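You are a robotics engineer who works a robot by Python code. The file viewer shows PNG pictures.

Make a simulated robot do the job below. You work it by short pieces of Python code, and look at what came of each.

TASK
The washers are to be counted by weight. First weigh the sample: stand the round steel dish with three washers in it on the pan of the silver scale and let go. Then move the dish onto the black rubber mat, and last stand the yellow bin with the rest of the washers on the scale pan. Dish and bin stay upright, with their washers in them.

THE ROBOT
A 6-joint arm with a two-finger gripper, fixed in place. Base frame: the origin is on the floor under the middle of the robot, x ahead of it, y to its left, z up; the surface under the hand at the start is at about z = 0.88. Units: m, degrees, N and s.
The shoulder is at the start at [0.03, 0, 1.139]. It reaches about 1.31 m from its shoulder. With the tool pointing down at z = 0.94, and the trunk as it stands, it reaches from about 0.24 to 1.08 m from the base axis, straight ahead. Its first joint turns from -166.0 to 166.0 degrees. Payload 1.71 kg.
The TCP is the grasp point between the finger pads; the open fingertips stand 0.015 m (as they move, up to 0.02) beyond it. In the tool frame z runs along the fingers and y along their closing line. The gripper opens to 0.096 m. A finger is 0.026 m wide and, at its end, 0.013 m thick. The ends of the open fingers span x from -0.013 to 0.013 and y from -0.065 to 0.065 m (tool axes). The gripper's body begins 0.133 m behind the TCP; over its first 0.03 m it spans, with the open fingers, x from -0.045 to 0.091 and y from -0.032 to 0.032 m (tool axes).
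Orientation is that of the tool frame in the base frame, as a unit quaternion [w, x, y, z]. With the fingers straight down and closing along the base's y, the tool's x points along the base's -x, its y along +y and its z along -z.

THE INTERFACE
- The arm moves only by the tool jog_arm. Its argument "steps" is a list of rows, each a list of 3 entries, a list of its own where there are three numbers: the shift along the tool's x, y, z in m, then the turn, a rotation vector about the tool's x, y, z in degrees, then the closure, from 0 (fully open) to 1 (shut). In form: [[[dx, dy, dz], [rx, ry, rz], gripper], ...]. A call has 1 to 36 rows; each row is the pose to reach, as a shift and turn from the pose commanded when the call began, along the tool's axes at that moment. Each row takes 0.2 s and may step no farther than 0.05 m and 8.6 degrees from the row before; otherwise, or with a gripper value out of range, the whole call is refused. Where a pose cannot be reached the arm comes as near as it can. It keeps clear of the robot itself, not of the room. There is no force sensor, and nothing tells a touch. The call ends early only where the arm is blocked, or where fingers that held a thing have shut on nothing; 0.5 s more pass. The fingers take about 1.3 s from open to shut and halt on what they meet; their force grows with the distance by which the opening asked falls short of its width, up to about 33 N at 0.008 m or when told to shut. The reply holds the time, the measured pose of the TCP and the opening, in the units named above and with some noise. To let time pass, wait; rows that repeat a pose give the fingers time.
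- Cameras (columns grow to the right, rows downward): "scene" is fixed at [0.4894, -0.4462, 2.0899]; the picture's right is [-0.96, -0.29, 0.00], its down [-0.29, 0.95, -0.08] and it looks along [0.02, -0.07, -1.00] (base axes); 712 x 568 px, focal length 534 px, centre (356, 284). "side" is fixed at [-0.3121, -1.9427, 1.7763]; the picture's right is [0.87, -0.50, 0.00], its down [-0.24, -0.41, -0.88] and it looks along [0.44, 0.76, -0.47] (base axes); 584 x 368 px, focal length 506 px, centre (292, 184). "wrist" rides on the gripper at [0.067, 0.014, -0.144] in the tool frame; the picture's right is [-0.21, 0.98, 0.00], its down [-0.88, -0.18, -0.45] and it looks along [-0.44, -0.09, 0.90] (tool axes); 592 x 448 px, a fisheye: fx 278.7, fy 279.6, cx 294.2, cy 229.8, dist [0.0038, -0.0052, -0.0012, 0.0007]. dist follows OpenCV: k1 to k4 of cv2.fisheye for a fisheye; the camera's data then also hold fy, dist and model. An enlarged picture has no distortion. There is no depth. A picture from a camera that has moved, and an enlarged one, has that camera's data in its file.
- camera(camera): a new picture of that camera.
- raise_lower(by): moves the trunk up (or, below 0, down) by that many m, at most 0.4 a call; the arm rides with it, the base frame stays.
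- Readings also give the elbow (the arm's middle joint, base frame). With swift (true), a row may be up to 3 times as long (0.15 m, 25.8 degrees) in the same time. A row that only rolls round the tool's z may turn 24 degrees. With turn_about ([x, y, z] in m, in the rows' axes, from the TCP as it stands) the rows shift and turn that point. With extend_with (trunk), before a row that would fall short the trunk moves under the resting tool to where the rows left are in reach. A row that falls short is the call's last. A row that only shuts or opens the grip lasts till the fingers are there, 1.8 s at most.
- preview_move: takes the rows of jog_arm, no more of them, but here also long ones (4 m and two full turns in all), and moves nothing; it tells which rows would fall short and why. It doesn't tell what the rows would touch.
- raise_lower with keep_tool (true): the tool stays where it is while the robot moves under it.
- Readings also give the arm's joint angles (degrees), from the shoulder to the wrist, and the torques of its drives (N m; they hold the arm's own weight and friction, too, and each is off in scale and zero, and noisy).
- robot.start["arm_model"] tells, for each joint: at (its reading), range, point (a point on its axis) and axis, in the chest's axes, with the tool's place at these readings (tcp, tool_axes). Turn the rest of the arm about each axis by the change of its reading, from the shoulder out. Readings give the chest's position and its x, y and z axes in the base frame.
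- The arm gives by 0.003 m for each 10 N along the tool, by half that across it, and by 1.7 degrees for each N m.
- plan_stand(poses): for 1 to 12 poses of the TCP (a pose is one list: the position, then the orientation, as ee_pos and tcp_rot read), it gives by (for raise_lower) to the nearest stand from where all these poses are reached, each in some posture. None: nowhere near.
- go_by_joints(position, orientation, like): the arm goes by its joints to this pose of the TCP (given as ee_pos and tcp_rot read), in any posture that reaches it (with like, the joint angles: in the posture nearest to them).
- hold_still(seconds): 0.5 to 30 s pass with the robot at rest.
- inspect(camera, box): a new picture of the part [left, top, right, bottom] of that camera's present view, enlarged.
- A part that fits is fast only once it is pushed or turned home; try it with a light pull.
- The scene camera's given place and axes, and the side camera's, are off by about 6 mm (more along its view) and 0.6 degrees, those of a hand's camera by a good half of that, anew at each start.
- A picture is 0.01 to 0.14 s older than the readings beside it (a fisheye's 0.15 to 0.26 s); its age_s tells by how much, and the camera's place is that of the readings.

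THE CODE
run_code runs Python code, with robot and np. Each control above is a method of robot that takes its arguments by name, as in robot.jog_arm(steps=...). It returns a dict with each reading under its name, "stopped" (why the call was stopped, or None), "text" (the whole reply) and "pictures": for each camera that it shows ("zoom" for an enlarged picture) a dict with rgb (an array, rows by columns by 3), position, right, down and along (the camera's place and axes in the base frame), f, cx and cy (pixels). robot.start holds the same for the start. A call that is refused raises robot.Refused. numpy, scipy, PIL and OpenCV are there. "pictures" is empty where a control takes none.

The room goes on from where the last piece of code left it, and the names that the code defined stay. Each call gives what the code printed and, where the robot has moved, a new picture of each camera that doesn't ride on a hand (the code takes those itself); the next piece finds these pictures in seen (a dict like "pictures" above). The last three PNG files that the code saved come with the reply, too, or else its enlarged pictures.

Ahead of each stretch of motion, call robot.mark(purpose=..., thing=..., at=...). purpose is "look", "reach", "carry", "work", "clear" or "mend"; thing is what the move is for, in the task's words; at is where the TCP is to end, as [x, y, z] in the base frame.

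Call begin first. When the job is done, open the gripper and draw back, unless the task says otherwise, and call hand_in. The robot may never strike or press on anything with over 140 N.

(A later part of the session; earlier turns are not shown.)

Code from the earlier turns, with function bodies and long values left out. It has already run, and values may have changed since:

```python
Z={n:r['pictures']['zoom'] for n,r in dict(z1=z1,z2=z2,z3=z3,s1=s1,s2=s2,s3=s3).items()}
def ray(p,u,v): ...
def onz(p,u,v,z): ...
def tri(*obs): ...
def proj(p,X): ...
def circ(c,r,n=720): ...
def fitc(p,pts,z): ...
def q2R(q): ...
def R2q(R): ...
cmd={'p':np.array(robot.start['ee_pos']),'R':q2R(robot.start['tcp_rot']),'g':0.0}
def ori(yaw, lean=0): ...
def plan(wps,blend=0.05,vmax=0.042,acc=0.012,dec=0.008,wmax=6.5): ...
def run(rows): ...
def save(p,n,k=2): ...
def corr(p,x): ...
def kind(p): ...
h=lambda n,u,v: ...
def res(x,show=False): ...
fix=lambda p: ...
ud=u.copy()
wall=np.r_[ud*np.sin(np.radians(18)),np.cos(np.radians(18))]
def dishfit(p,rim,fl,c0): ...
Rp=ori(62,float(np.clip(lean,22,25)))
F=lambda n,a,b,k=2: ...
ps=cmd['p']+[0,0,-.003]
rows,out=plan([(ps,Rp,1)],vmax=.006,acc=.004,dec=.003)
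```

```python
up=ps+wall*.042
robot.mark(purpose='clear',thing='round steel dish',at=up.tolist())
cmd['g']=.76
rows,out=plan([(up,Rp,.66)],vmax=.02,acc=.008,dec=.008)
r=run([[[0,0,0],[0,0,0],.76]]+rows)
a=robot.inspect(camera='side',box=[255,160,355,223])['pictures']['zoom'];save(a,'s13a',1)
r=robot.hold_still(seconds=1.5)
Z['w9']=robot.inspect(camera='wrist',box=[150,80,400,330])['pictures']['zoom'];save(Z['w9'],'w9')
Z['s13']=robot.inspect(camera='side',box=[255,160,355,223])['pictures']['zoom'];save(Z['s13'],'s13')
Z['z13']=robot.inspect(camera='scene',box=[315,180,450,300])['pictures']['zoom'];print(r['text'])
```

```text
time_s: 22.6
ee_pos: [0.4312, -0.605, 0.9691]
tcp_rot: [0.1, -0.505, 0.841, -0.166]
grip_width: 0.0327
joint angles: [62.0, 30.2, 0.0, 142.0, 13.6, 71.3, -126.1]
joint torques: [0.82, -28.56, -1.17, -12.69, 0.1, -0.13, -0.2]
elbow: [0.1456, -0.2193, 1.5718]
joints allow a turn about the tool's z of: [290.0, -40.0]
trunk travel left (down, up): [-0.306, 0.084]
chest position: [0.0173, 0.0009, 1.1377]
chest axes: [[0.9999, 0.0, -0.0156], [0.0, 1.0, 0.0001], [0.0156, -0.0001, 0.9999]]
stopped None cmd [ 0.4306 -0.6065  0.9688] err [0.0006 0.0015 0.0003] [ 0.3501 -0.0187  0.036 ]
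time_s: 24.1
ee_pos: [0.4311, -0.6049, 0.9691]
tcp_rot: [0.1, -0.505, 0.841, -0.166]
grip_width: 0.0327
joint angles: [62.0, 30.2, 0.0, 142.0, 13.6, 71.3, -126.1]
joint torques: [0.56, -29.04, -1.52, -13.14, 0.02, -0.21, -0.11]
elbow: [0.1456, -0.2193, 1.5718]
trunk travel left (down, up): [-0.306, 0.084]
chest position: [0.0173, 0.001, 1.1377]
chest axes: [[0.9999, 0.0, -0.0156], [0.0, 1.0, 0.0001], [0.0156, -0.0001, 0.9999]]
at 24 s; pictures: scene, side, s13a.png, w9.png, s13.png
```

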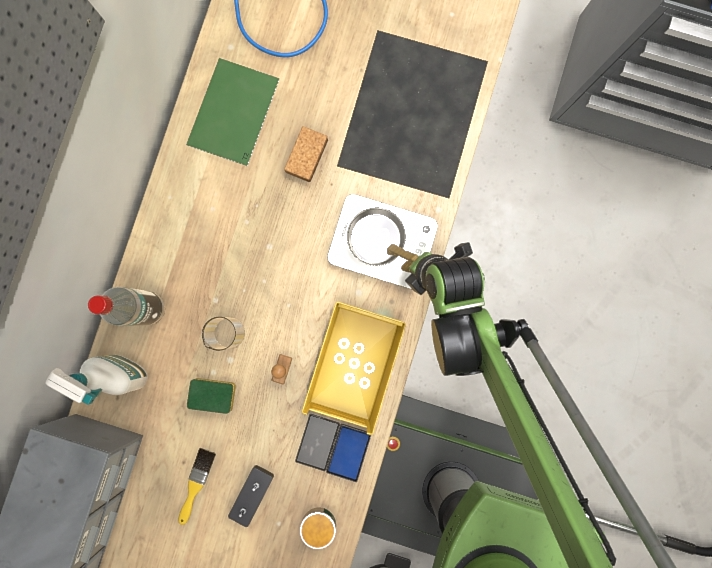

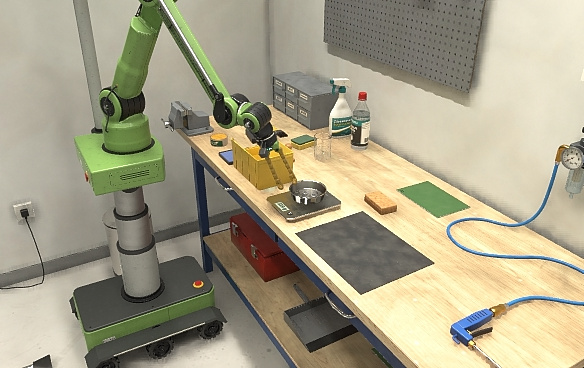

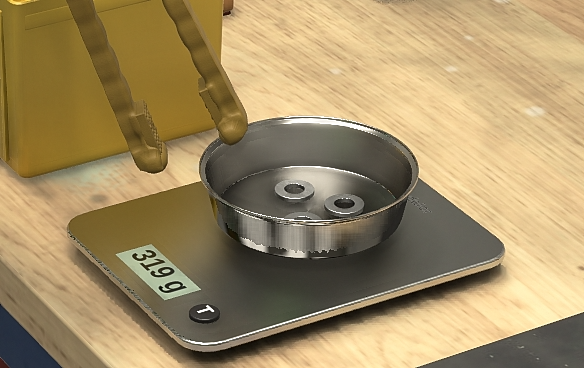

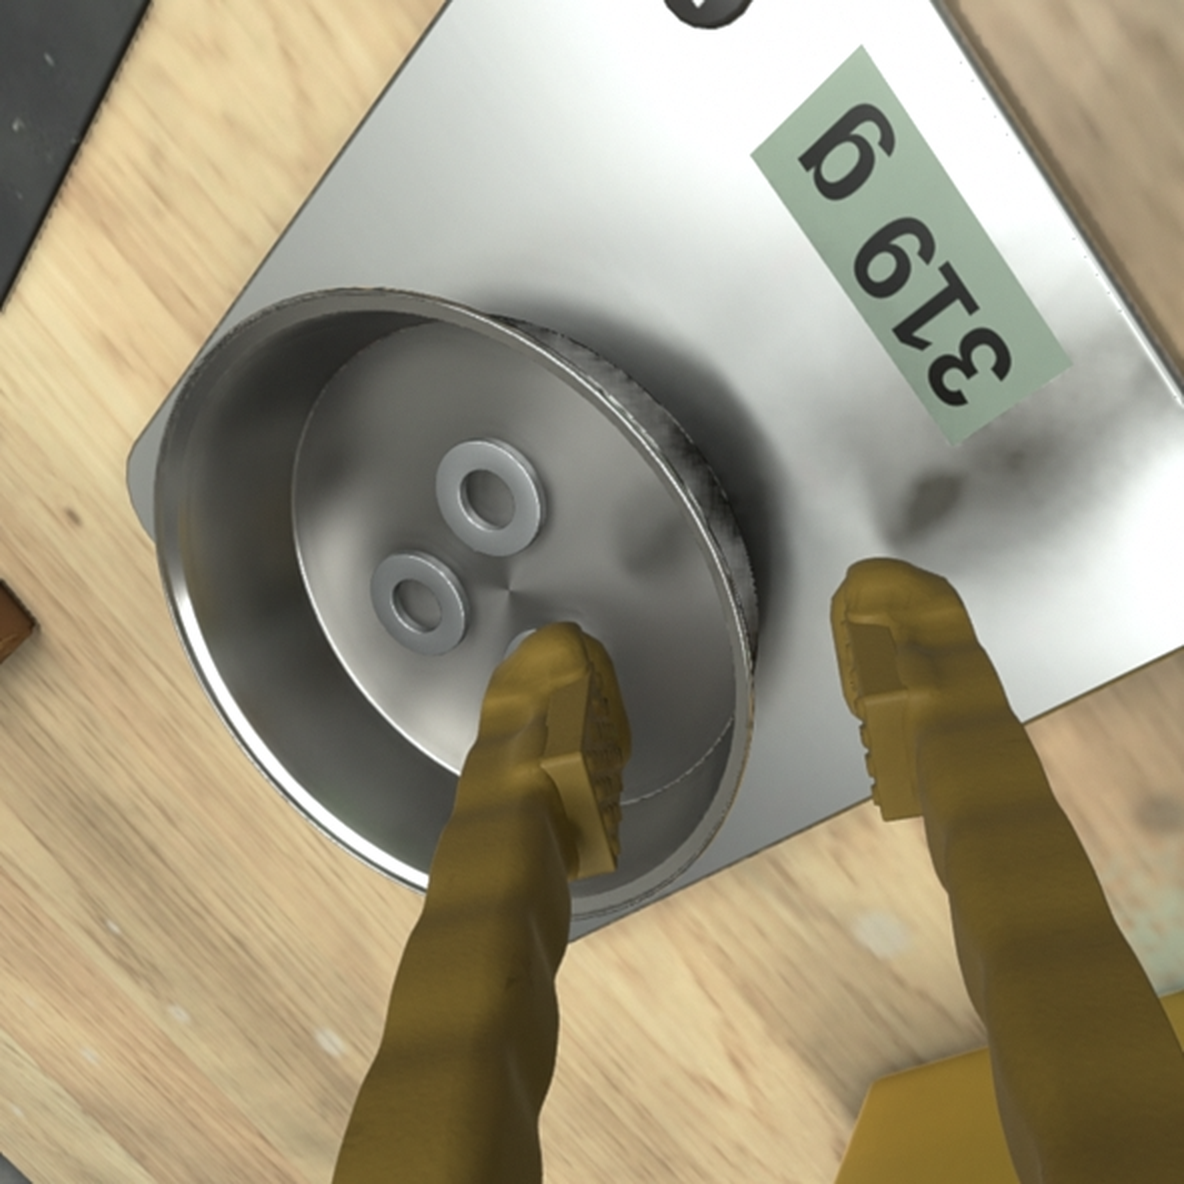

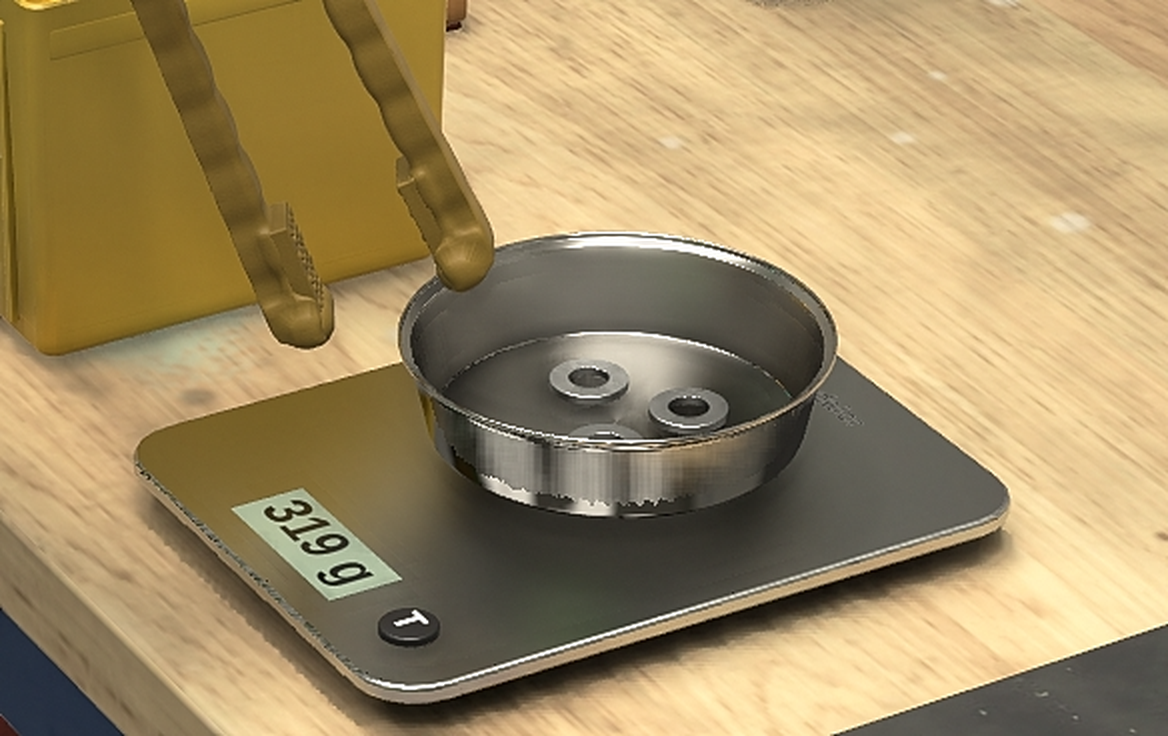

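```python
Rd=ori(62,25.5);gp2=ps+np.r_[ud*.0006,-.0005]
robot.mark(purpose='reach',thing='round steel dish',at=gp2.tolist())
rows,out=plan([(gp2,Rd,.8)],vmax=.012,acc=.006,dec=.004,wmax=3)
for rw,o in zip(rows,out): rw[2]=.66 if o[2]>gp2[2]+.024 else .8
rows.append([rows[-1][0],rows[-1][1],1.0])
r=run(rows)
Z['w10']=robot.inspect(camera='wrist',box=[130,110,350,330])['pictures']['zoom'];save(Z['w10'],'w10')
Z['s14']=robot.inspect(camera='side',box=[255,160,355,223])['pictures']['zoom'];save(Z['s14'],'s14')
Z['sm']=robot.inspect(camera='side',box=[285,200,445,301])['pictures']['zoom'];save(Z['sm'],'sm')
```

```text
time_s: 26.8
ee_pos: [0.4418, -0.6092, 0.9275]
tcp_rot: [0.111, -0.502, 0.837, -0.185]
grip_width: 0.0027
joint angles: [61.8, 34.8, 0.0, 147.1, 15.2, 69.0, -126.5]
joint torques: [0.41, -30.24, -1.73, -12.53, 0.4, -0.79, -0.17]
elbow: [0.1646, -0.2499, 1.5461]
joints allow a turn about the tool's z of: [290.0, -40.0]
trunk travel left (down, up): [-0.306, 0.084]
chest position: [0.0174, 0.0009, 1.1377]
chest axes: [[0.9999, 0.0, -0.0157], [0.0, 1.0, 0.0002], [0.0157, -0.0002, 0.9999]]
stopped None cmd [ 0.4416 -0.6123  0.9283] err [ 0.0002  0.0031 -0.0008] [-0.5703  0.0352  0.0848]
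at 27 s; pictures: scene, side, w10.png, s14.png, sm.png
```

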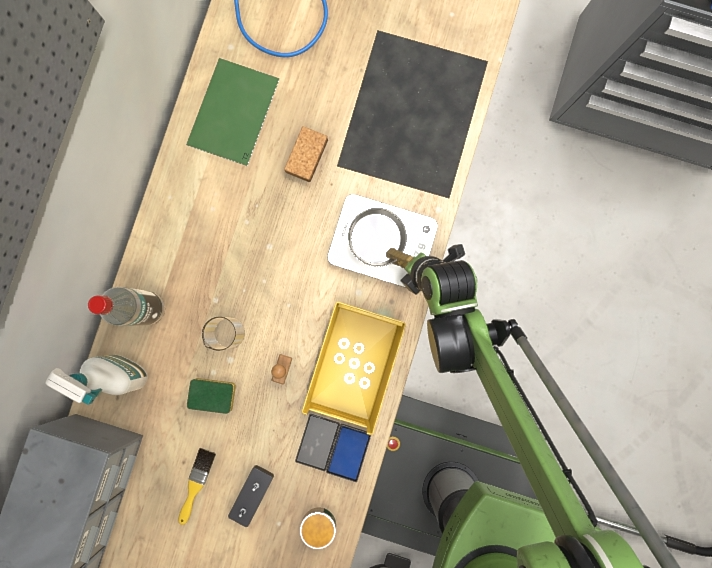

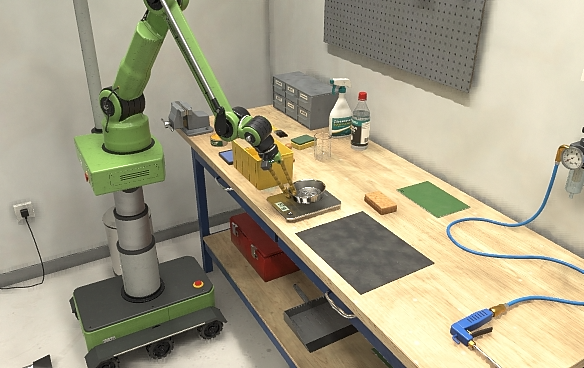

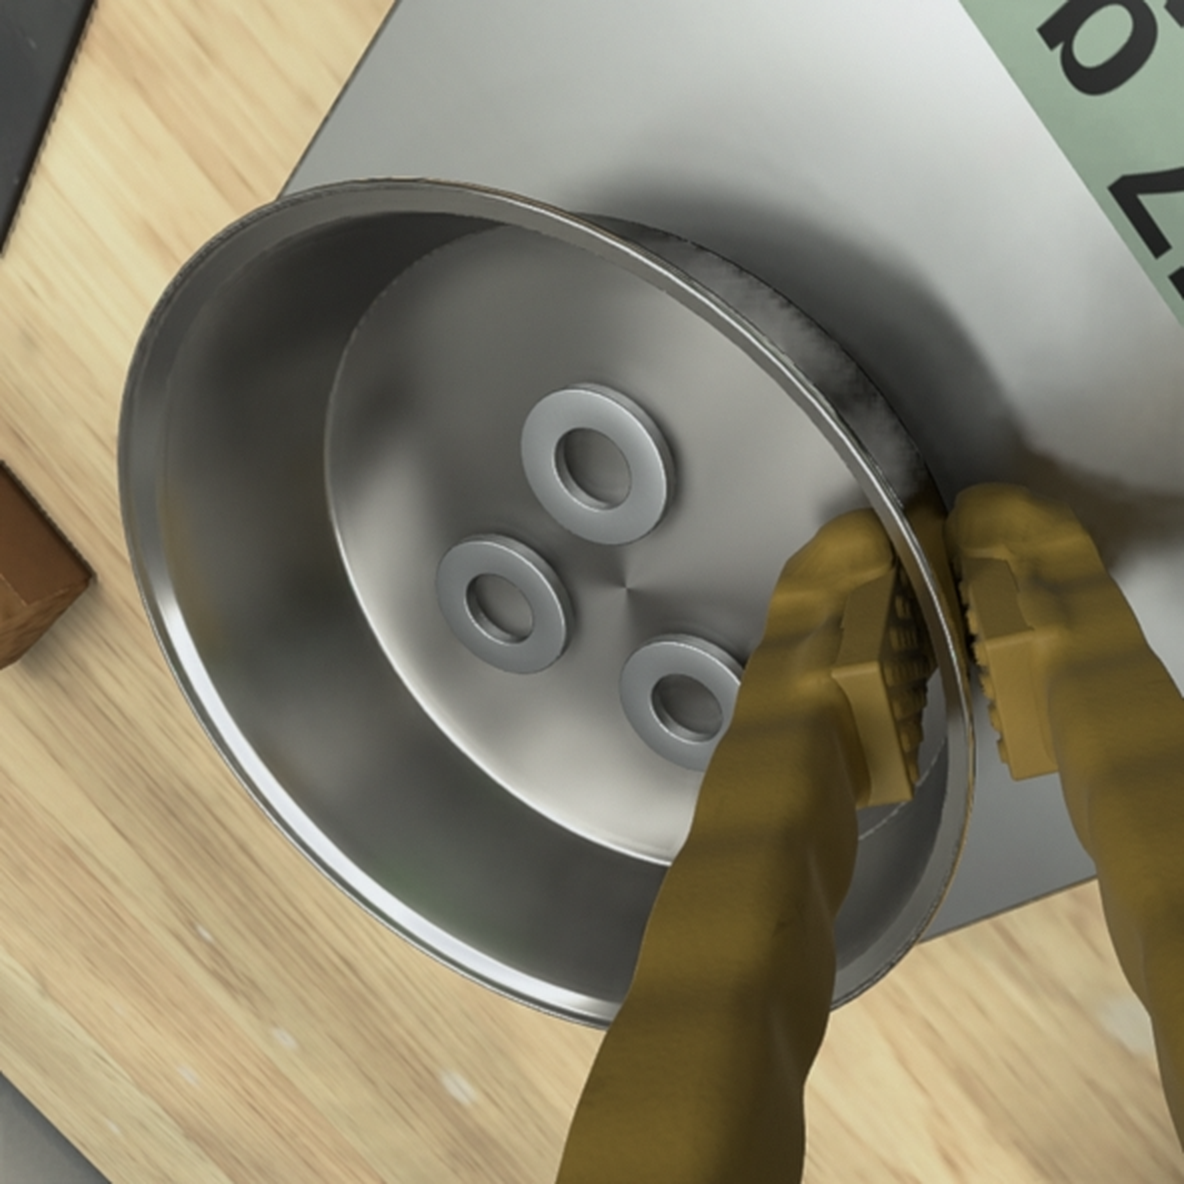

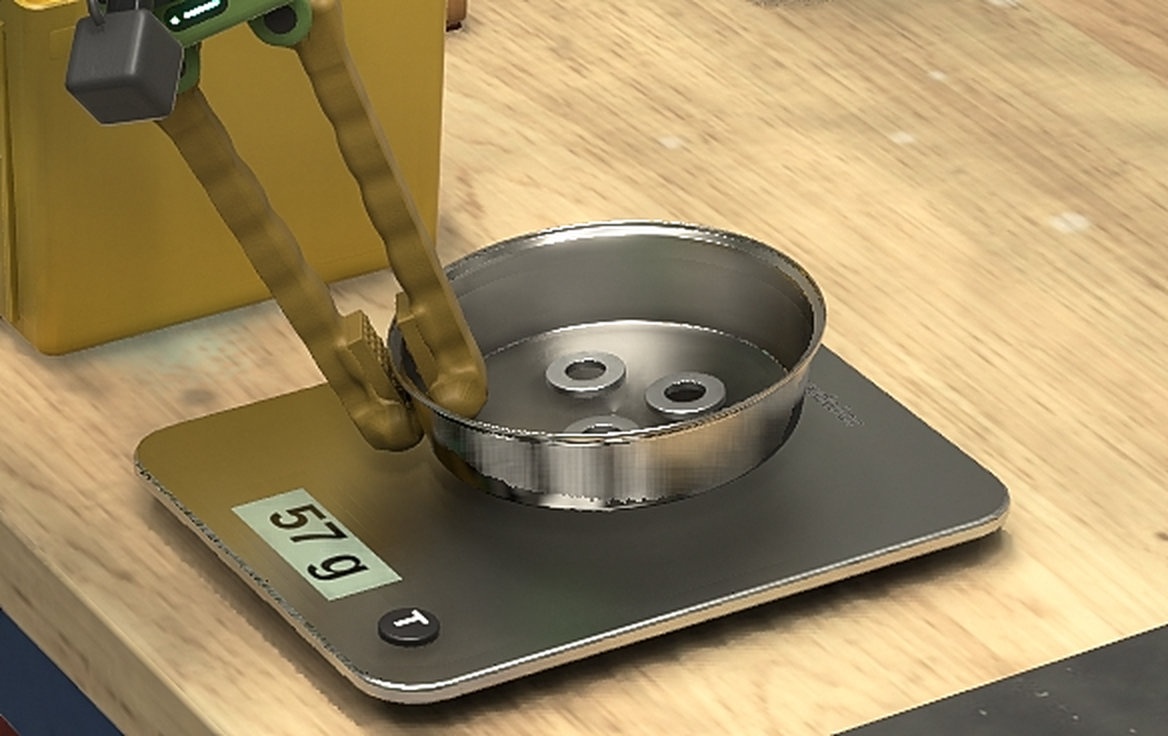

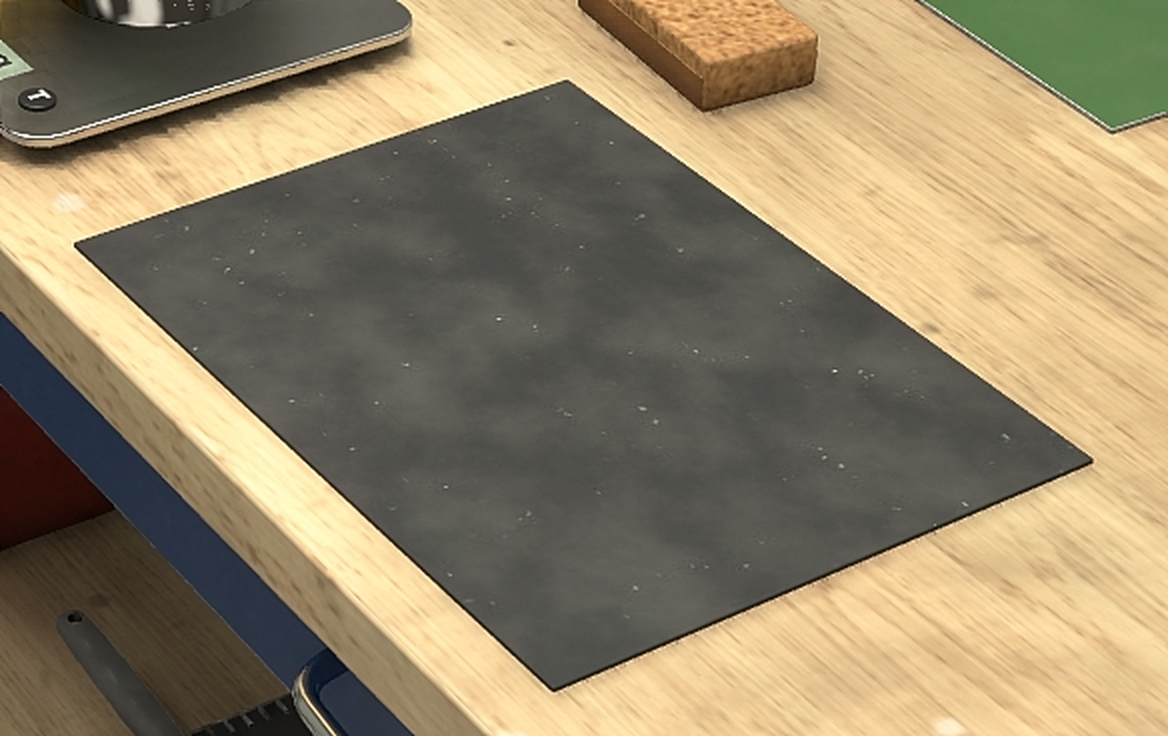

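```python
Z['zm']=robot.inspect(camera='scene',box=[320,20,500,210])['pictures']['zoom'];save(Z['zm'],'zm')
for a in [(75,243),(567,80),(1092,459),(554,688)]:
    X=onz(*F('sm',*a),.8845);print(X,proj(fix(Z['zm']),X)*2+.5)
Rp=ori(62,21);pmat=np.r_[np.array([.5,-.94])+ud*.06,.9122]
rows,out=plan([(cmd['p']+[0,0,.03],Rd,1),(pmat+[0,.02,.04],Rp,1),(pmat+[0,0,.02],Rp,1),(pmat,Rp,1)],blend=.03,vmax=.033,acc=.005,dec=.003)
print(len(rows),robot.preview_move(steps=rows)['text']);print(out[:,:3])
```

```text
[ 0.3638 -0.7826  0.8845] [[ 944.5915 1069.1658]]
[ 0.6315 -0.7766  0.8845] [[272.1904 879.3391]]
[ 0.6384 -1.1124  0.8845] [[511.6373  71.4175]]
[ 0.3705 -1.1184  0.8845] [[1172.3253  254.9507]]
20 every row is in reach
[[ 0.4416 -0.6123  0.9311]
 [ 0.4416 -0.6123  0.9386]
 [ 0.4416 -0.6144  0.9502]
 [ 0.4419 -0.6292  0.957 ]
 [ 0.4423 -0.6505  0.9575]
 [ 0.4428 -0.6765  0.9569]
 [ 0.4434 -0.7072  0.9563]
 [ 0.444  -0.7378  0.9556]
 [ 0.4446 -0.7685  0.9549]
 [ 0.4452 -0.7977  0.9543]
 [ 0.4457 -0.8242  0.9537]
 [ 0.4462 -0.8479  0.9532]
 [ 0.4466 -0.8688  0.9526]
 [ 0.4469 -0.8867  0.9499]
 [ 0.447  -0.9004  0.9435]
 [ 0.447  -0.9084  0.9339]
 [ 0.447  -0.9117  0.9247]
 [ 0.447  -0.9118  0.9178]
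 [ 0.447  -0.9118  0.9136]
 [ 0.447  -0.9118  0.9122]]
at 27 s; pictures: scene, side, zm.png
```

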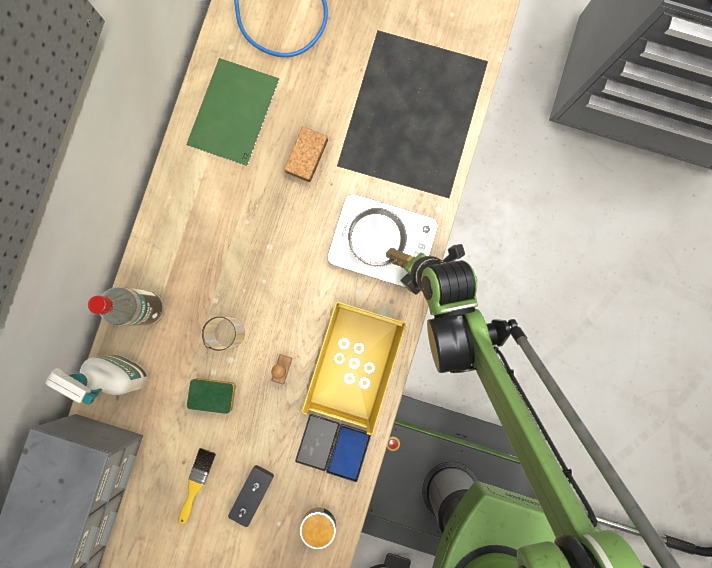

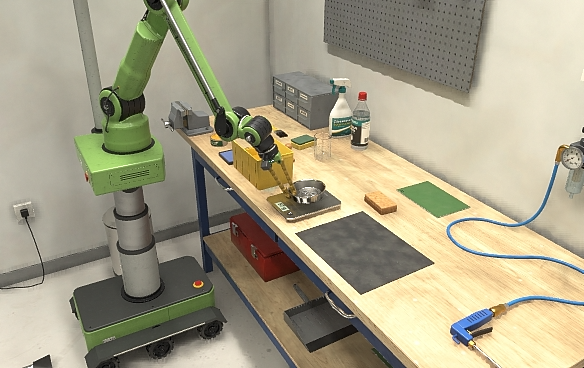

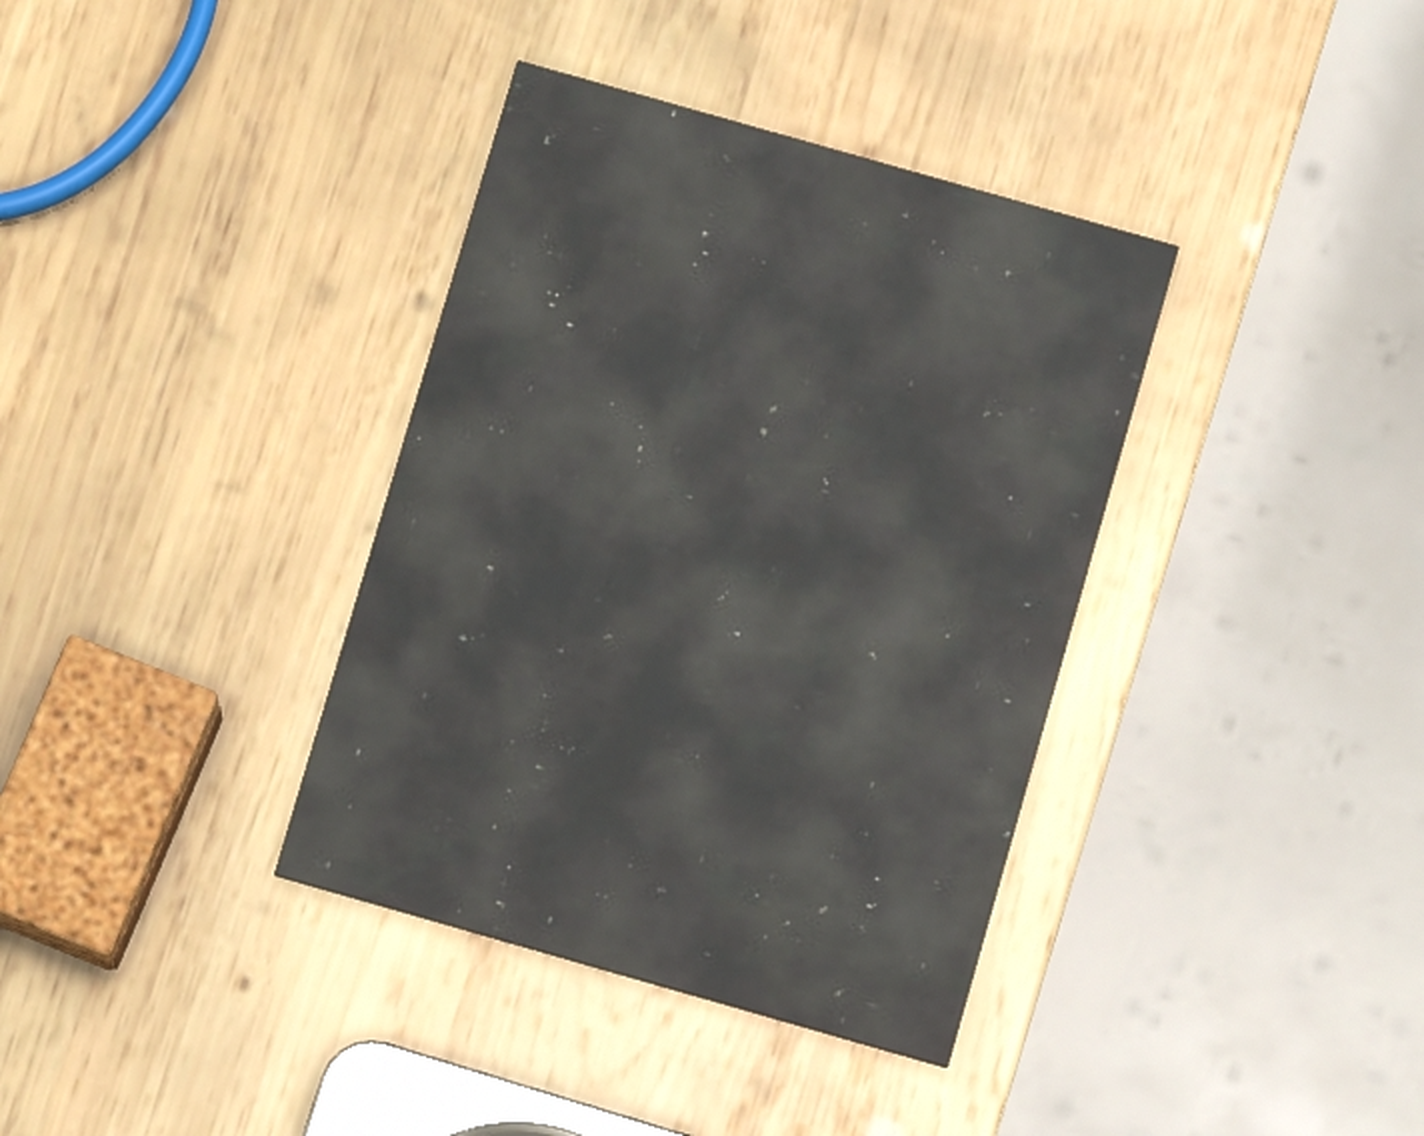

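```python
print(tri(F('zm',738,634),F('sm',499,319)),tri(F('zm',947,1066),F('sm',75,243)))
pmat[2]=.9128
rows,out=plan([(cmd['p']+[0,0,.032],Rd,1),(pmat+[0,.02,.04],Rp,1),(pmat+[0,0,.02],Rp,1),(pmat,Rp,1)],blend=.03,vmax=.033,acc=.005,dec=.003)
robot.mark(purpose='carry',thing='round steel dish',at=pmat.tolist())
r=run(rows)
Z['w11']=robot.inspect(camera='wrist',box=[130,110,350,330])['pictures']['zoom'];save(Z['w11'],'w11')
Z['s15']=robot.inspect(camera='side',box=[320,210,400,260])['pictures']['zoom'];save(Z['s15'],'s15')
Z['z15']=robot.inspect(camera='scene',box=[360,70,470,170])['pictures']['zoom'];save(Z['z15'],'z15',1)
```

```text
(array([ 0.4883, -0.9214,  0.8868]), [0.0002643165542237655, 0.00026431655422365304]) (array([ 0.3633, -0.7837,  0.8853]), [8.56046112409786e-05, 8.560461124083703e-05])
time_s: 31.0
ee_pos: [0.4469, -0.911, 0.9136]
tcp_rot: [0.091, -0.506, 0.843, -0.156]
grip_width: 0.0027
joint angles: [69.8, 59.4, 0.0, 121.0, 15.0, 74.1, -133.7]
joint torques: [1.22, -44.63, -1.5, -17.37, 0.36, 0.09, -0.23]
elbow: [0.1802, -0.4067, 1.3939]
joints allow a turn about the tool's z of: [300.0, -40.0]
trunk travel left (down, up): [-0.306, 0.084]
chest position: [0.0174, 0.0008, 1.1378]
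chest axes: [[0.9999, 0.0, -0.0157], [0.0, 1.0, 0.0002], [0.0157, -0.0002, 0.9999]]
stopped None cmd [ 0.447  -0.9118  0.9128] err [-0.0001  0.0008  0.0008] [-0.1847  0.2736  0.0018]
at 31 s; pictures: scene, side, w11.png, s15.png, z15.png
```

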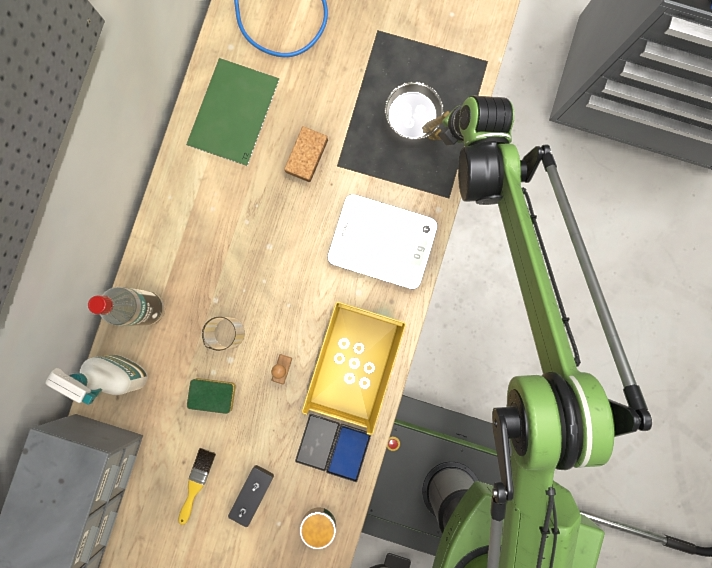

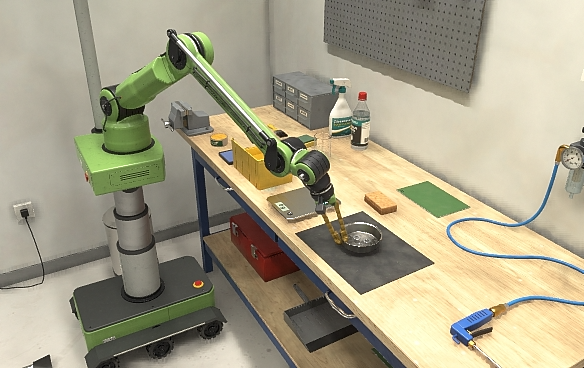

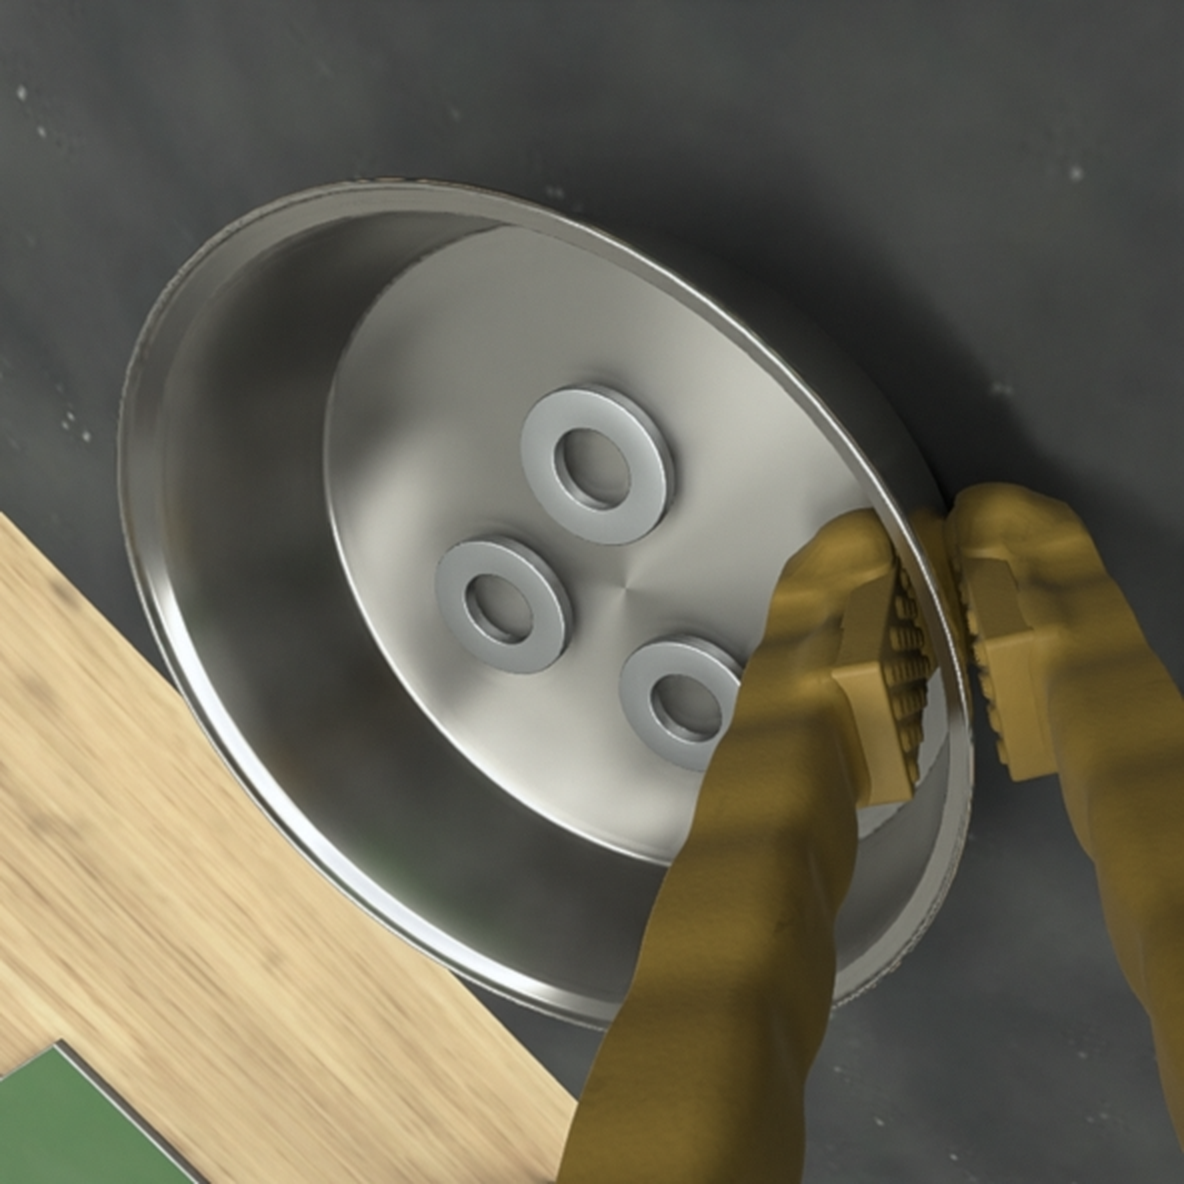

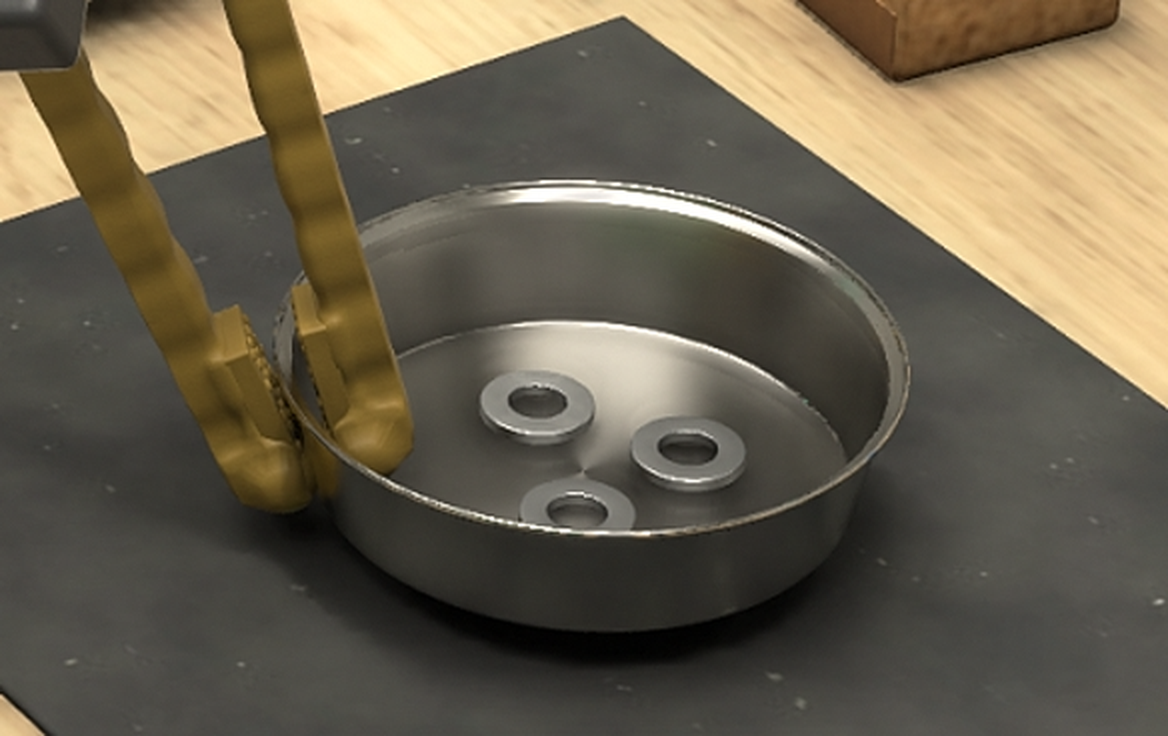

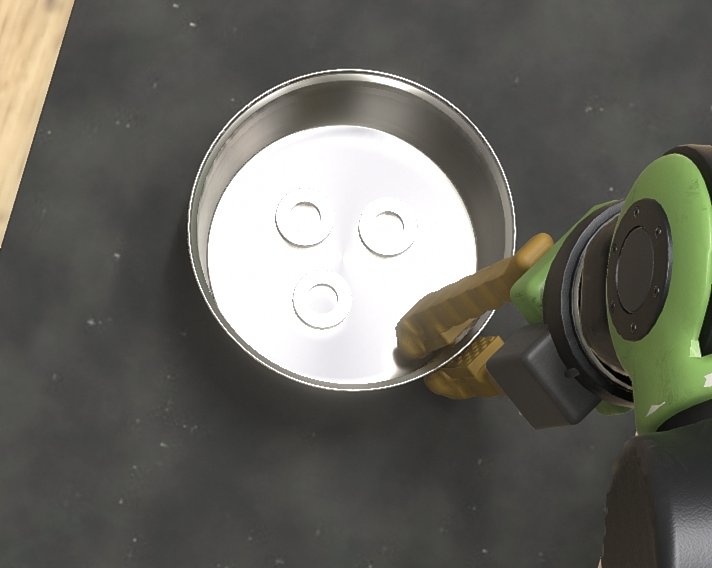

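```python
def onx(p,a,b,x):
    o,d=ray(p,a,b);return o+d*(x-o[0])/d[0]
print('ribs',[onx(*F('s2',*a),.3865) for a in [(268,205),(334,263),(405,322),(479,385)]])
print('foot',[onz(*F('s2',*a),.8825) for a in [(520,688),(872,597),(256,440),(700,645),(380,548)]])
print('wall tops',[onz(*F('z2',*a,1),1.005) for a in [(474,320),(235,250)]])
print('floor',[onz(*F('z2',*a,1),.885) for a in [(206,402),(403,461),(305,82),(500,140),(353,270)]])
Z['zb']=robot.inspect(camera='scene',box=[290,295,420,440])['pictures']['zoom'];save(Z['zb'],'zb')
```

```text
ribs [array([ 0.3865, -0.2817,  0.9921]), array([ 0.3865, -0.339 ,  0.9916]), array([ 0.3865, -0.3979,  0.9924]), array([ 0.3865, -0.4563,  0.9926])]
foot [array([ 0.3906, -0.4729,  0.8825]), array([ 0.5305, -0.4737,  0.8825]), array([ 0.39  , -0.2499,  0.8825]), array([ 0.4597, -0.4756,  0.8825]), array([ 0.3931, -0.3535,  0.8825])]
wall tops [array([ 0.3868, -0.3632,  1.005 ]), array([ 0.532 , -0.3606,  1.005 ])]
floor [array([ 0.5254, -0.253 ,  0.885 ]), array([ 0.393 , -0.2548,  0.885 ]), array([ 0.5259, -0.4687,  0.885 ]), array([ 0.3932, -0.4703,  0.885 ]), array([ 0.4599, -0.3617,  0.885 ])]
at 31 s; pictures: zb.png
```

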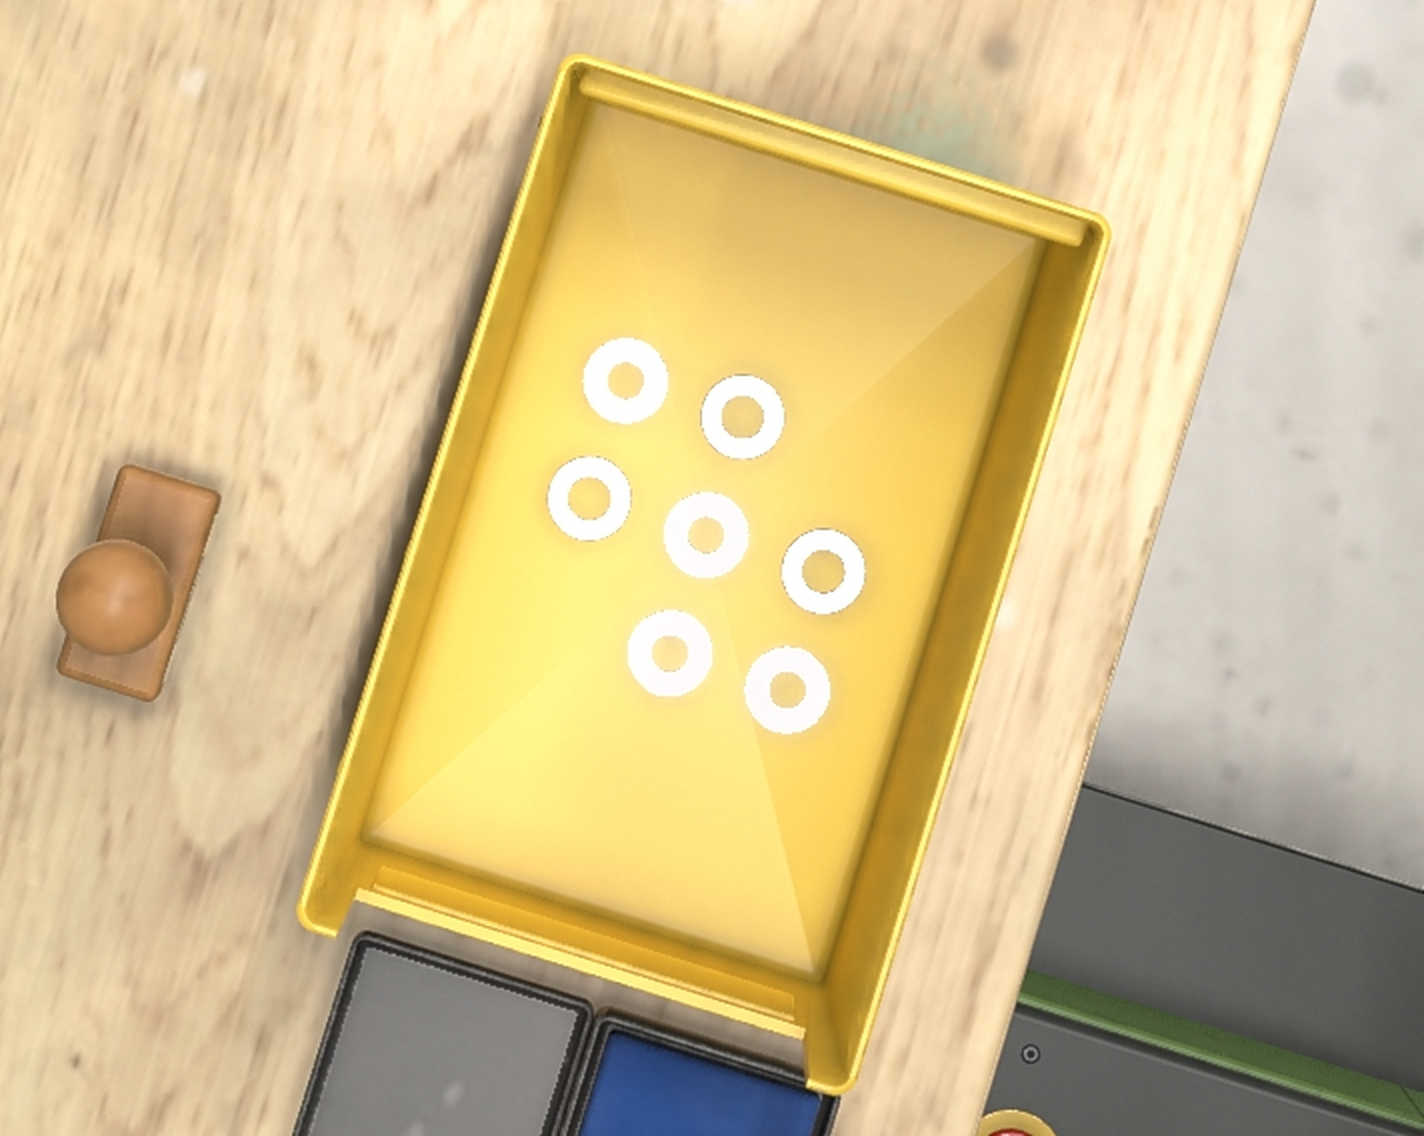

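```python
Rb=ori(90,9);gb=np.array([.3865,-.366,.976]);preb=np.array([.3855,-.366,1.04])
cmd['g']=.76
rows,out=plan([(pmat+wall*.085,Rp,.62),(np.array([.40,-.62,1.075]),ori(78,14),.58),(preb+[0,0,.04],Rb,.58),(preb,Rb,.58)],blend=.04,vmax=.044,acc=.009,dec=.008)
rows=[[[0,0,0],[0,0,0],.76]]+rows
print(len(rows),robot.preview_move(steps=rows)['text']);print(out[:,:3])
```

```text
21 every row is in reach
[[ 0.4456 -0.9111  0.9179]
 [ 0.4417 -0.909   0.9315]
 [ 0.4353 -0.9056  0.9536]
 [ 0.427  -0.8949  0.9825]
 [ 0.4206 -0.8618  1.0046]
 [ 0.4171 -0.82    1.0168]
 [ 0.4135 -0.7782  1.0289]
 [ 0.4099 -0.7364  1.0411]
 [ 0.4064 -0.6946  1.0533]
 [ 0.4028 -0.6528  1.0654]
 [ 0.3996 -0.61    1.0737]
 [ 0.3969 -0.5665  1.0761]
 [ 0.3945 -0.5229  1.0769]
 [ 0.392  -0.4793  1.0778]
 [ 0.3895 -0.4356  1.0786]
 [ 0.3874 -0.4     1.0792]
 [ 0.3859 -0.3732  1.0732]
 [ 0.3855 -0.366   1.0559]
 [ 0.3855 -0.366   1.044 ]
 [ 0.3855 -0.366   1.04  ]]
at 31 s; pictures: scene, side
```

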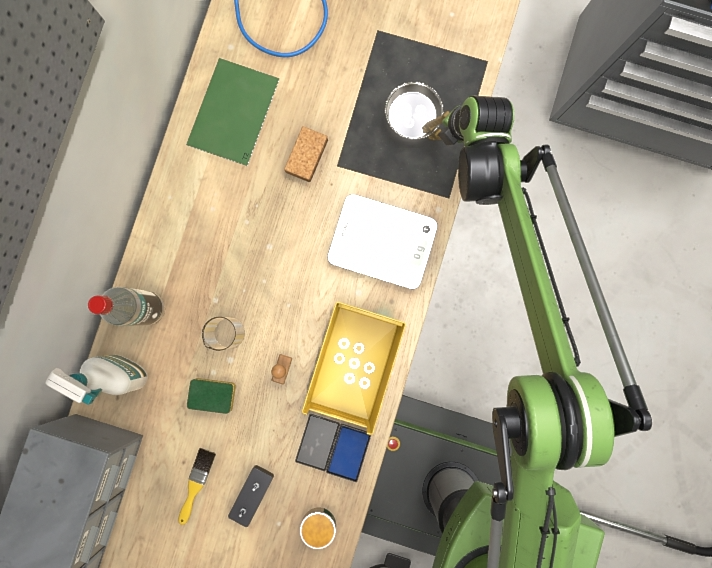

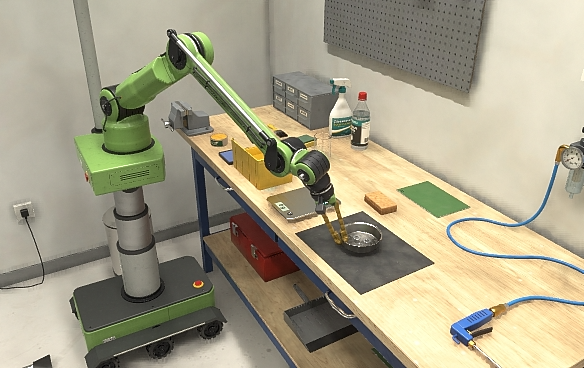

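```python
robot.mark(purpose='clear',thing='round steel dish',at=pmat.tolist())
r=run(rows[:1]);assert r['stopped'] is None and r['grip_width']>.018
robot.mark(purpose='reach',thing='yellow bin',at=gb.tolist())
r=run(rows[1:])
Z['w12']=robot.camera(camera='wrist')['pictures']['wrist'];save(Z['w12'],'w12')
Z['s16']=robot.inspect(camera='side',box=[195,105,335,193])['pictures']['zoom'];save(Z['s16'],'s16')
Z['z16']=robot.inspect(camera='scene',box=[290,295,450,440])['pictures']['zoom'];save(Z['z16'],'z16',1)
```

```text
time_s: 31.8
ee_pos: [0.4465, -0.9105, 0.9134]
tcp_rot: [0.092, -0.506, 0.843, -0.157]
grip_width: 0.0227
joint angles: [69.7, 59.3, 0.0, 121.1, 14.9, 74.0, -133.7]
joint torques: [1.22, -44.55, -1.69, -17.15, 0.15, -0.17, -0.25]
elbow: [0.1781, -0.4027, 1.3944]
joints allow a turn about the tool's z of: [300.0, -40.0]
trunk travel left (down, up): [-0.306, 0.084]
chest position: [0.0173, 0.0009, 1.1377]
chest axes: [[0.9999, 0.0, -0.0156], [0.0, 1.0, 0.0001], [0.0156, -0.0001, 0.9999]]
stopped None cmd [ 0.447  -0.9118  0.9128] err [-0.0005  0.0013  0.0006] [-0.0301  0.235   0.009 ]
time_s: 36.3
ee_pos: [0.3878, -0.3637, 1.0416]
tcp_rot: [-0.054, 0.705, -0.705, 0.057]
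grip_width: 0.0396
joint angles: [50.7, 6.7, 0.0, 137.5, 7.6, 83.6, -141.2]
joint torques: [0.22, -16.71, -1.6, -13.68, -0.17, 0.17, -0.1]
elbow: [0.0656, -0.044, 1.6356]
joints allow a turn about the tool's z of: [310.0, -30.0]
trunk travel left (down, up): [-0.306, 0.084]
chest position: [0.0172, 0.0012, 1.1377]
chest axes: [[0.9999, 0.0, -0.0155], [0.0, 1.0, -0.0001], [0.0155, 0.0001, 0.9999]]
stopped None cmd [ 0.3855 -0.366   1.04  ] err [0.0023 0.0023 0.0016] [ 0.0025  0.2423 -0.0191]
at 36 s; pictures: scene, side, w12.png, s16.png, z16.png
```

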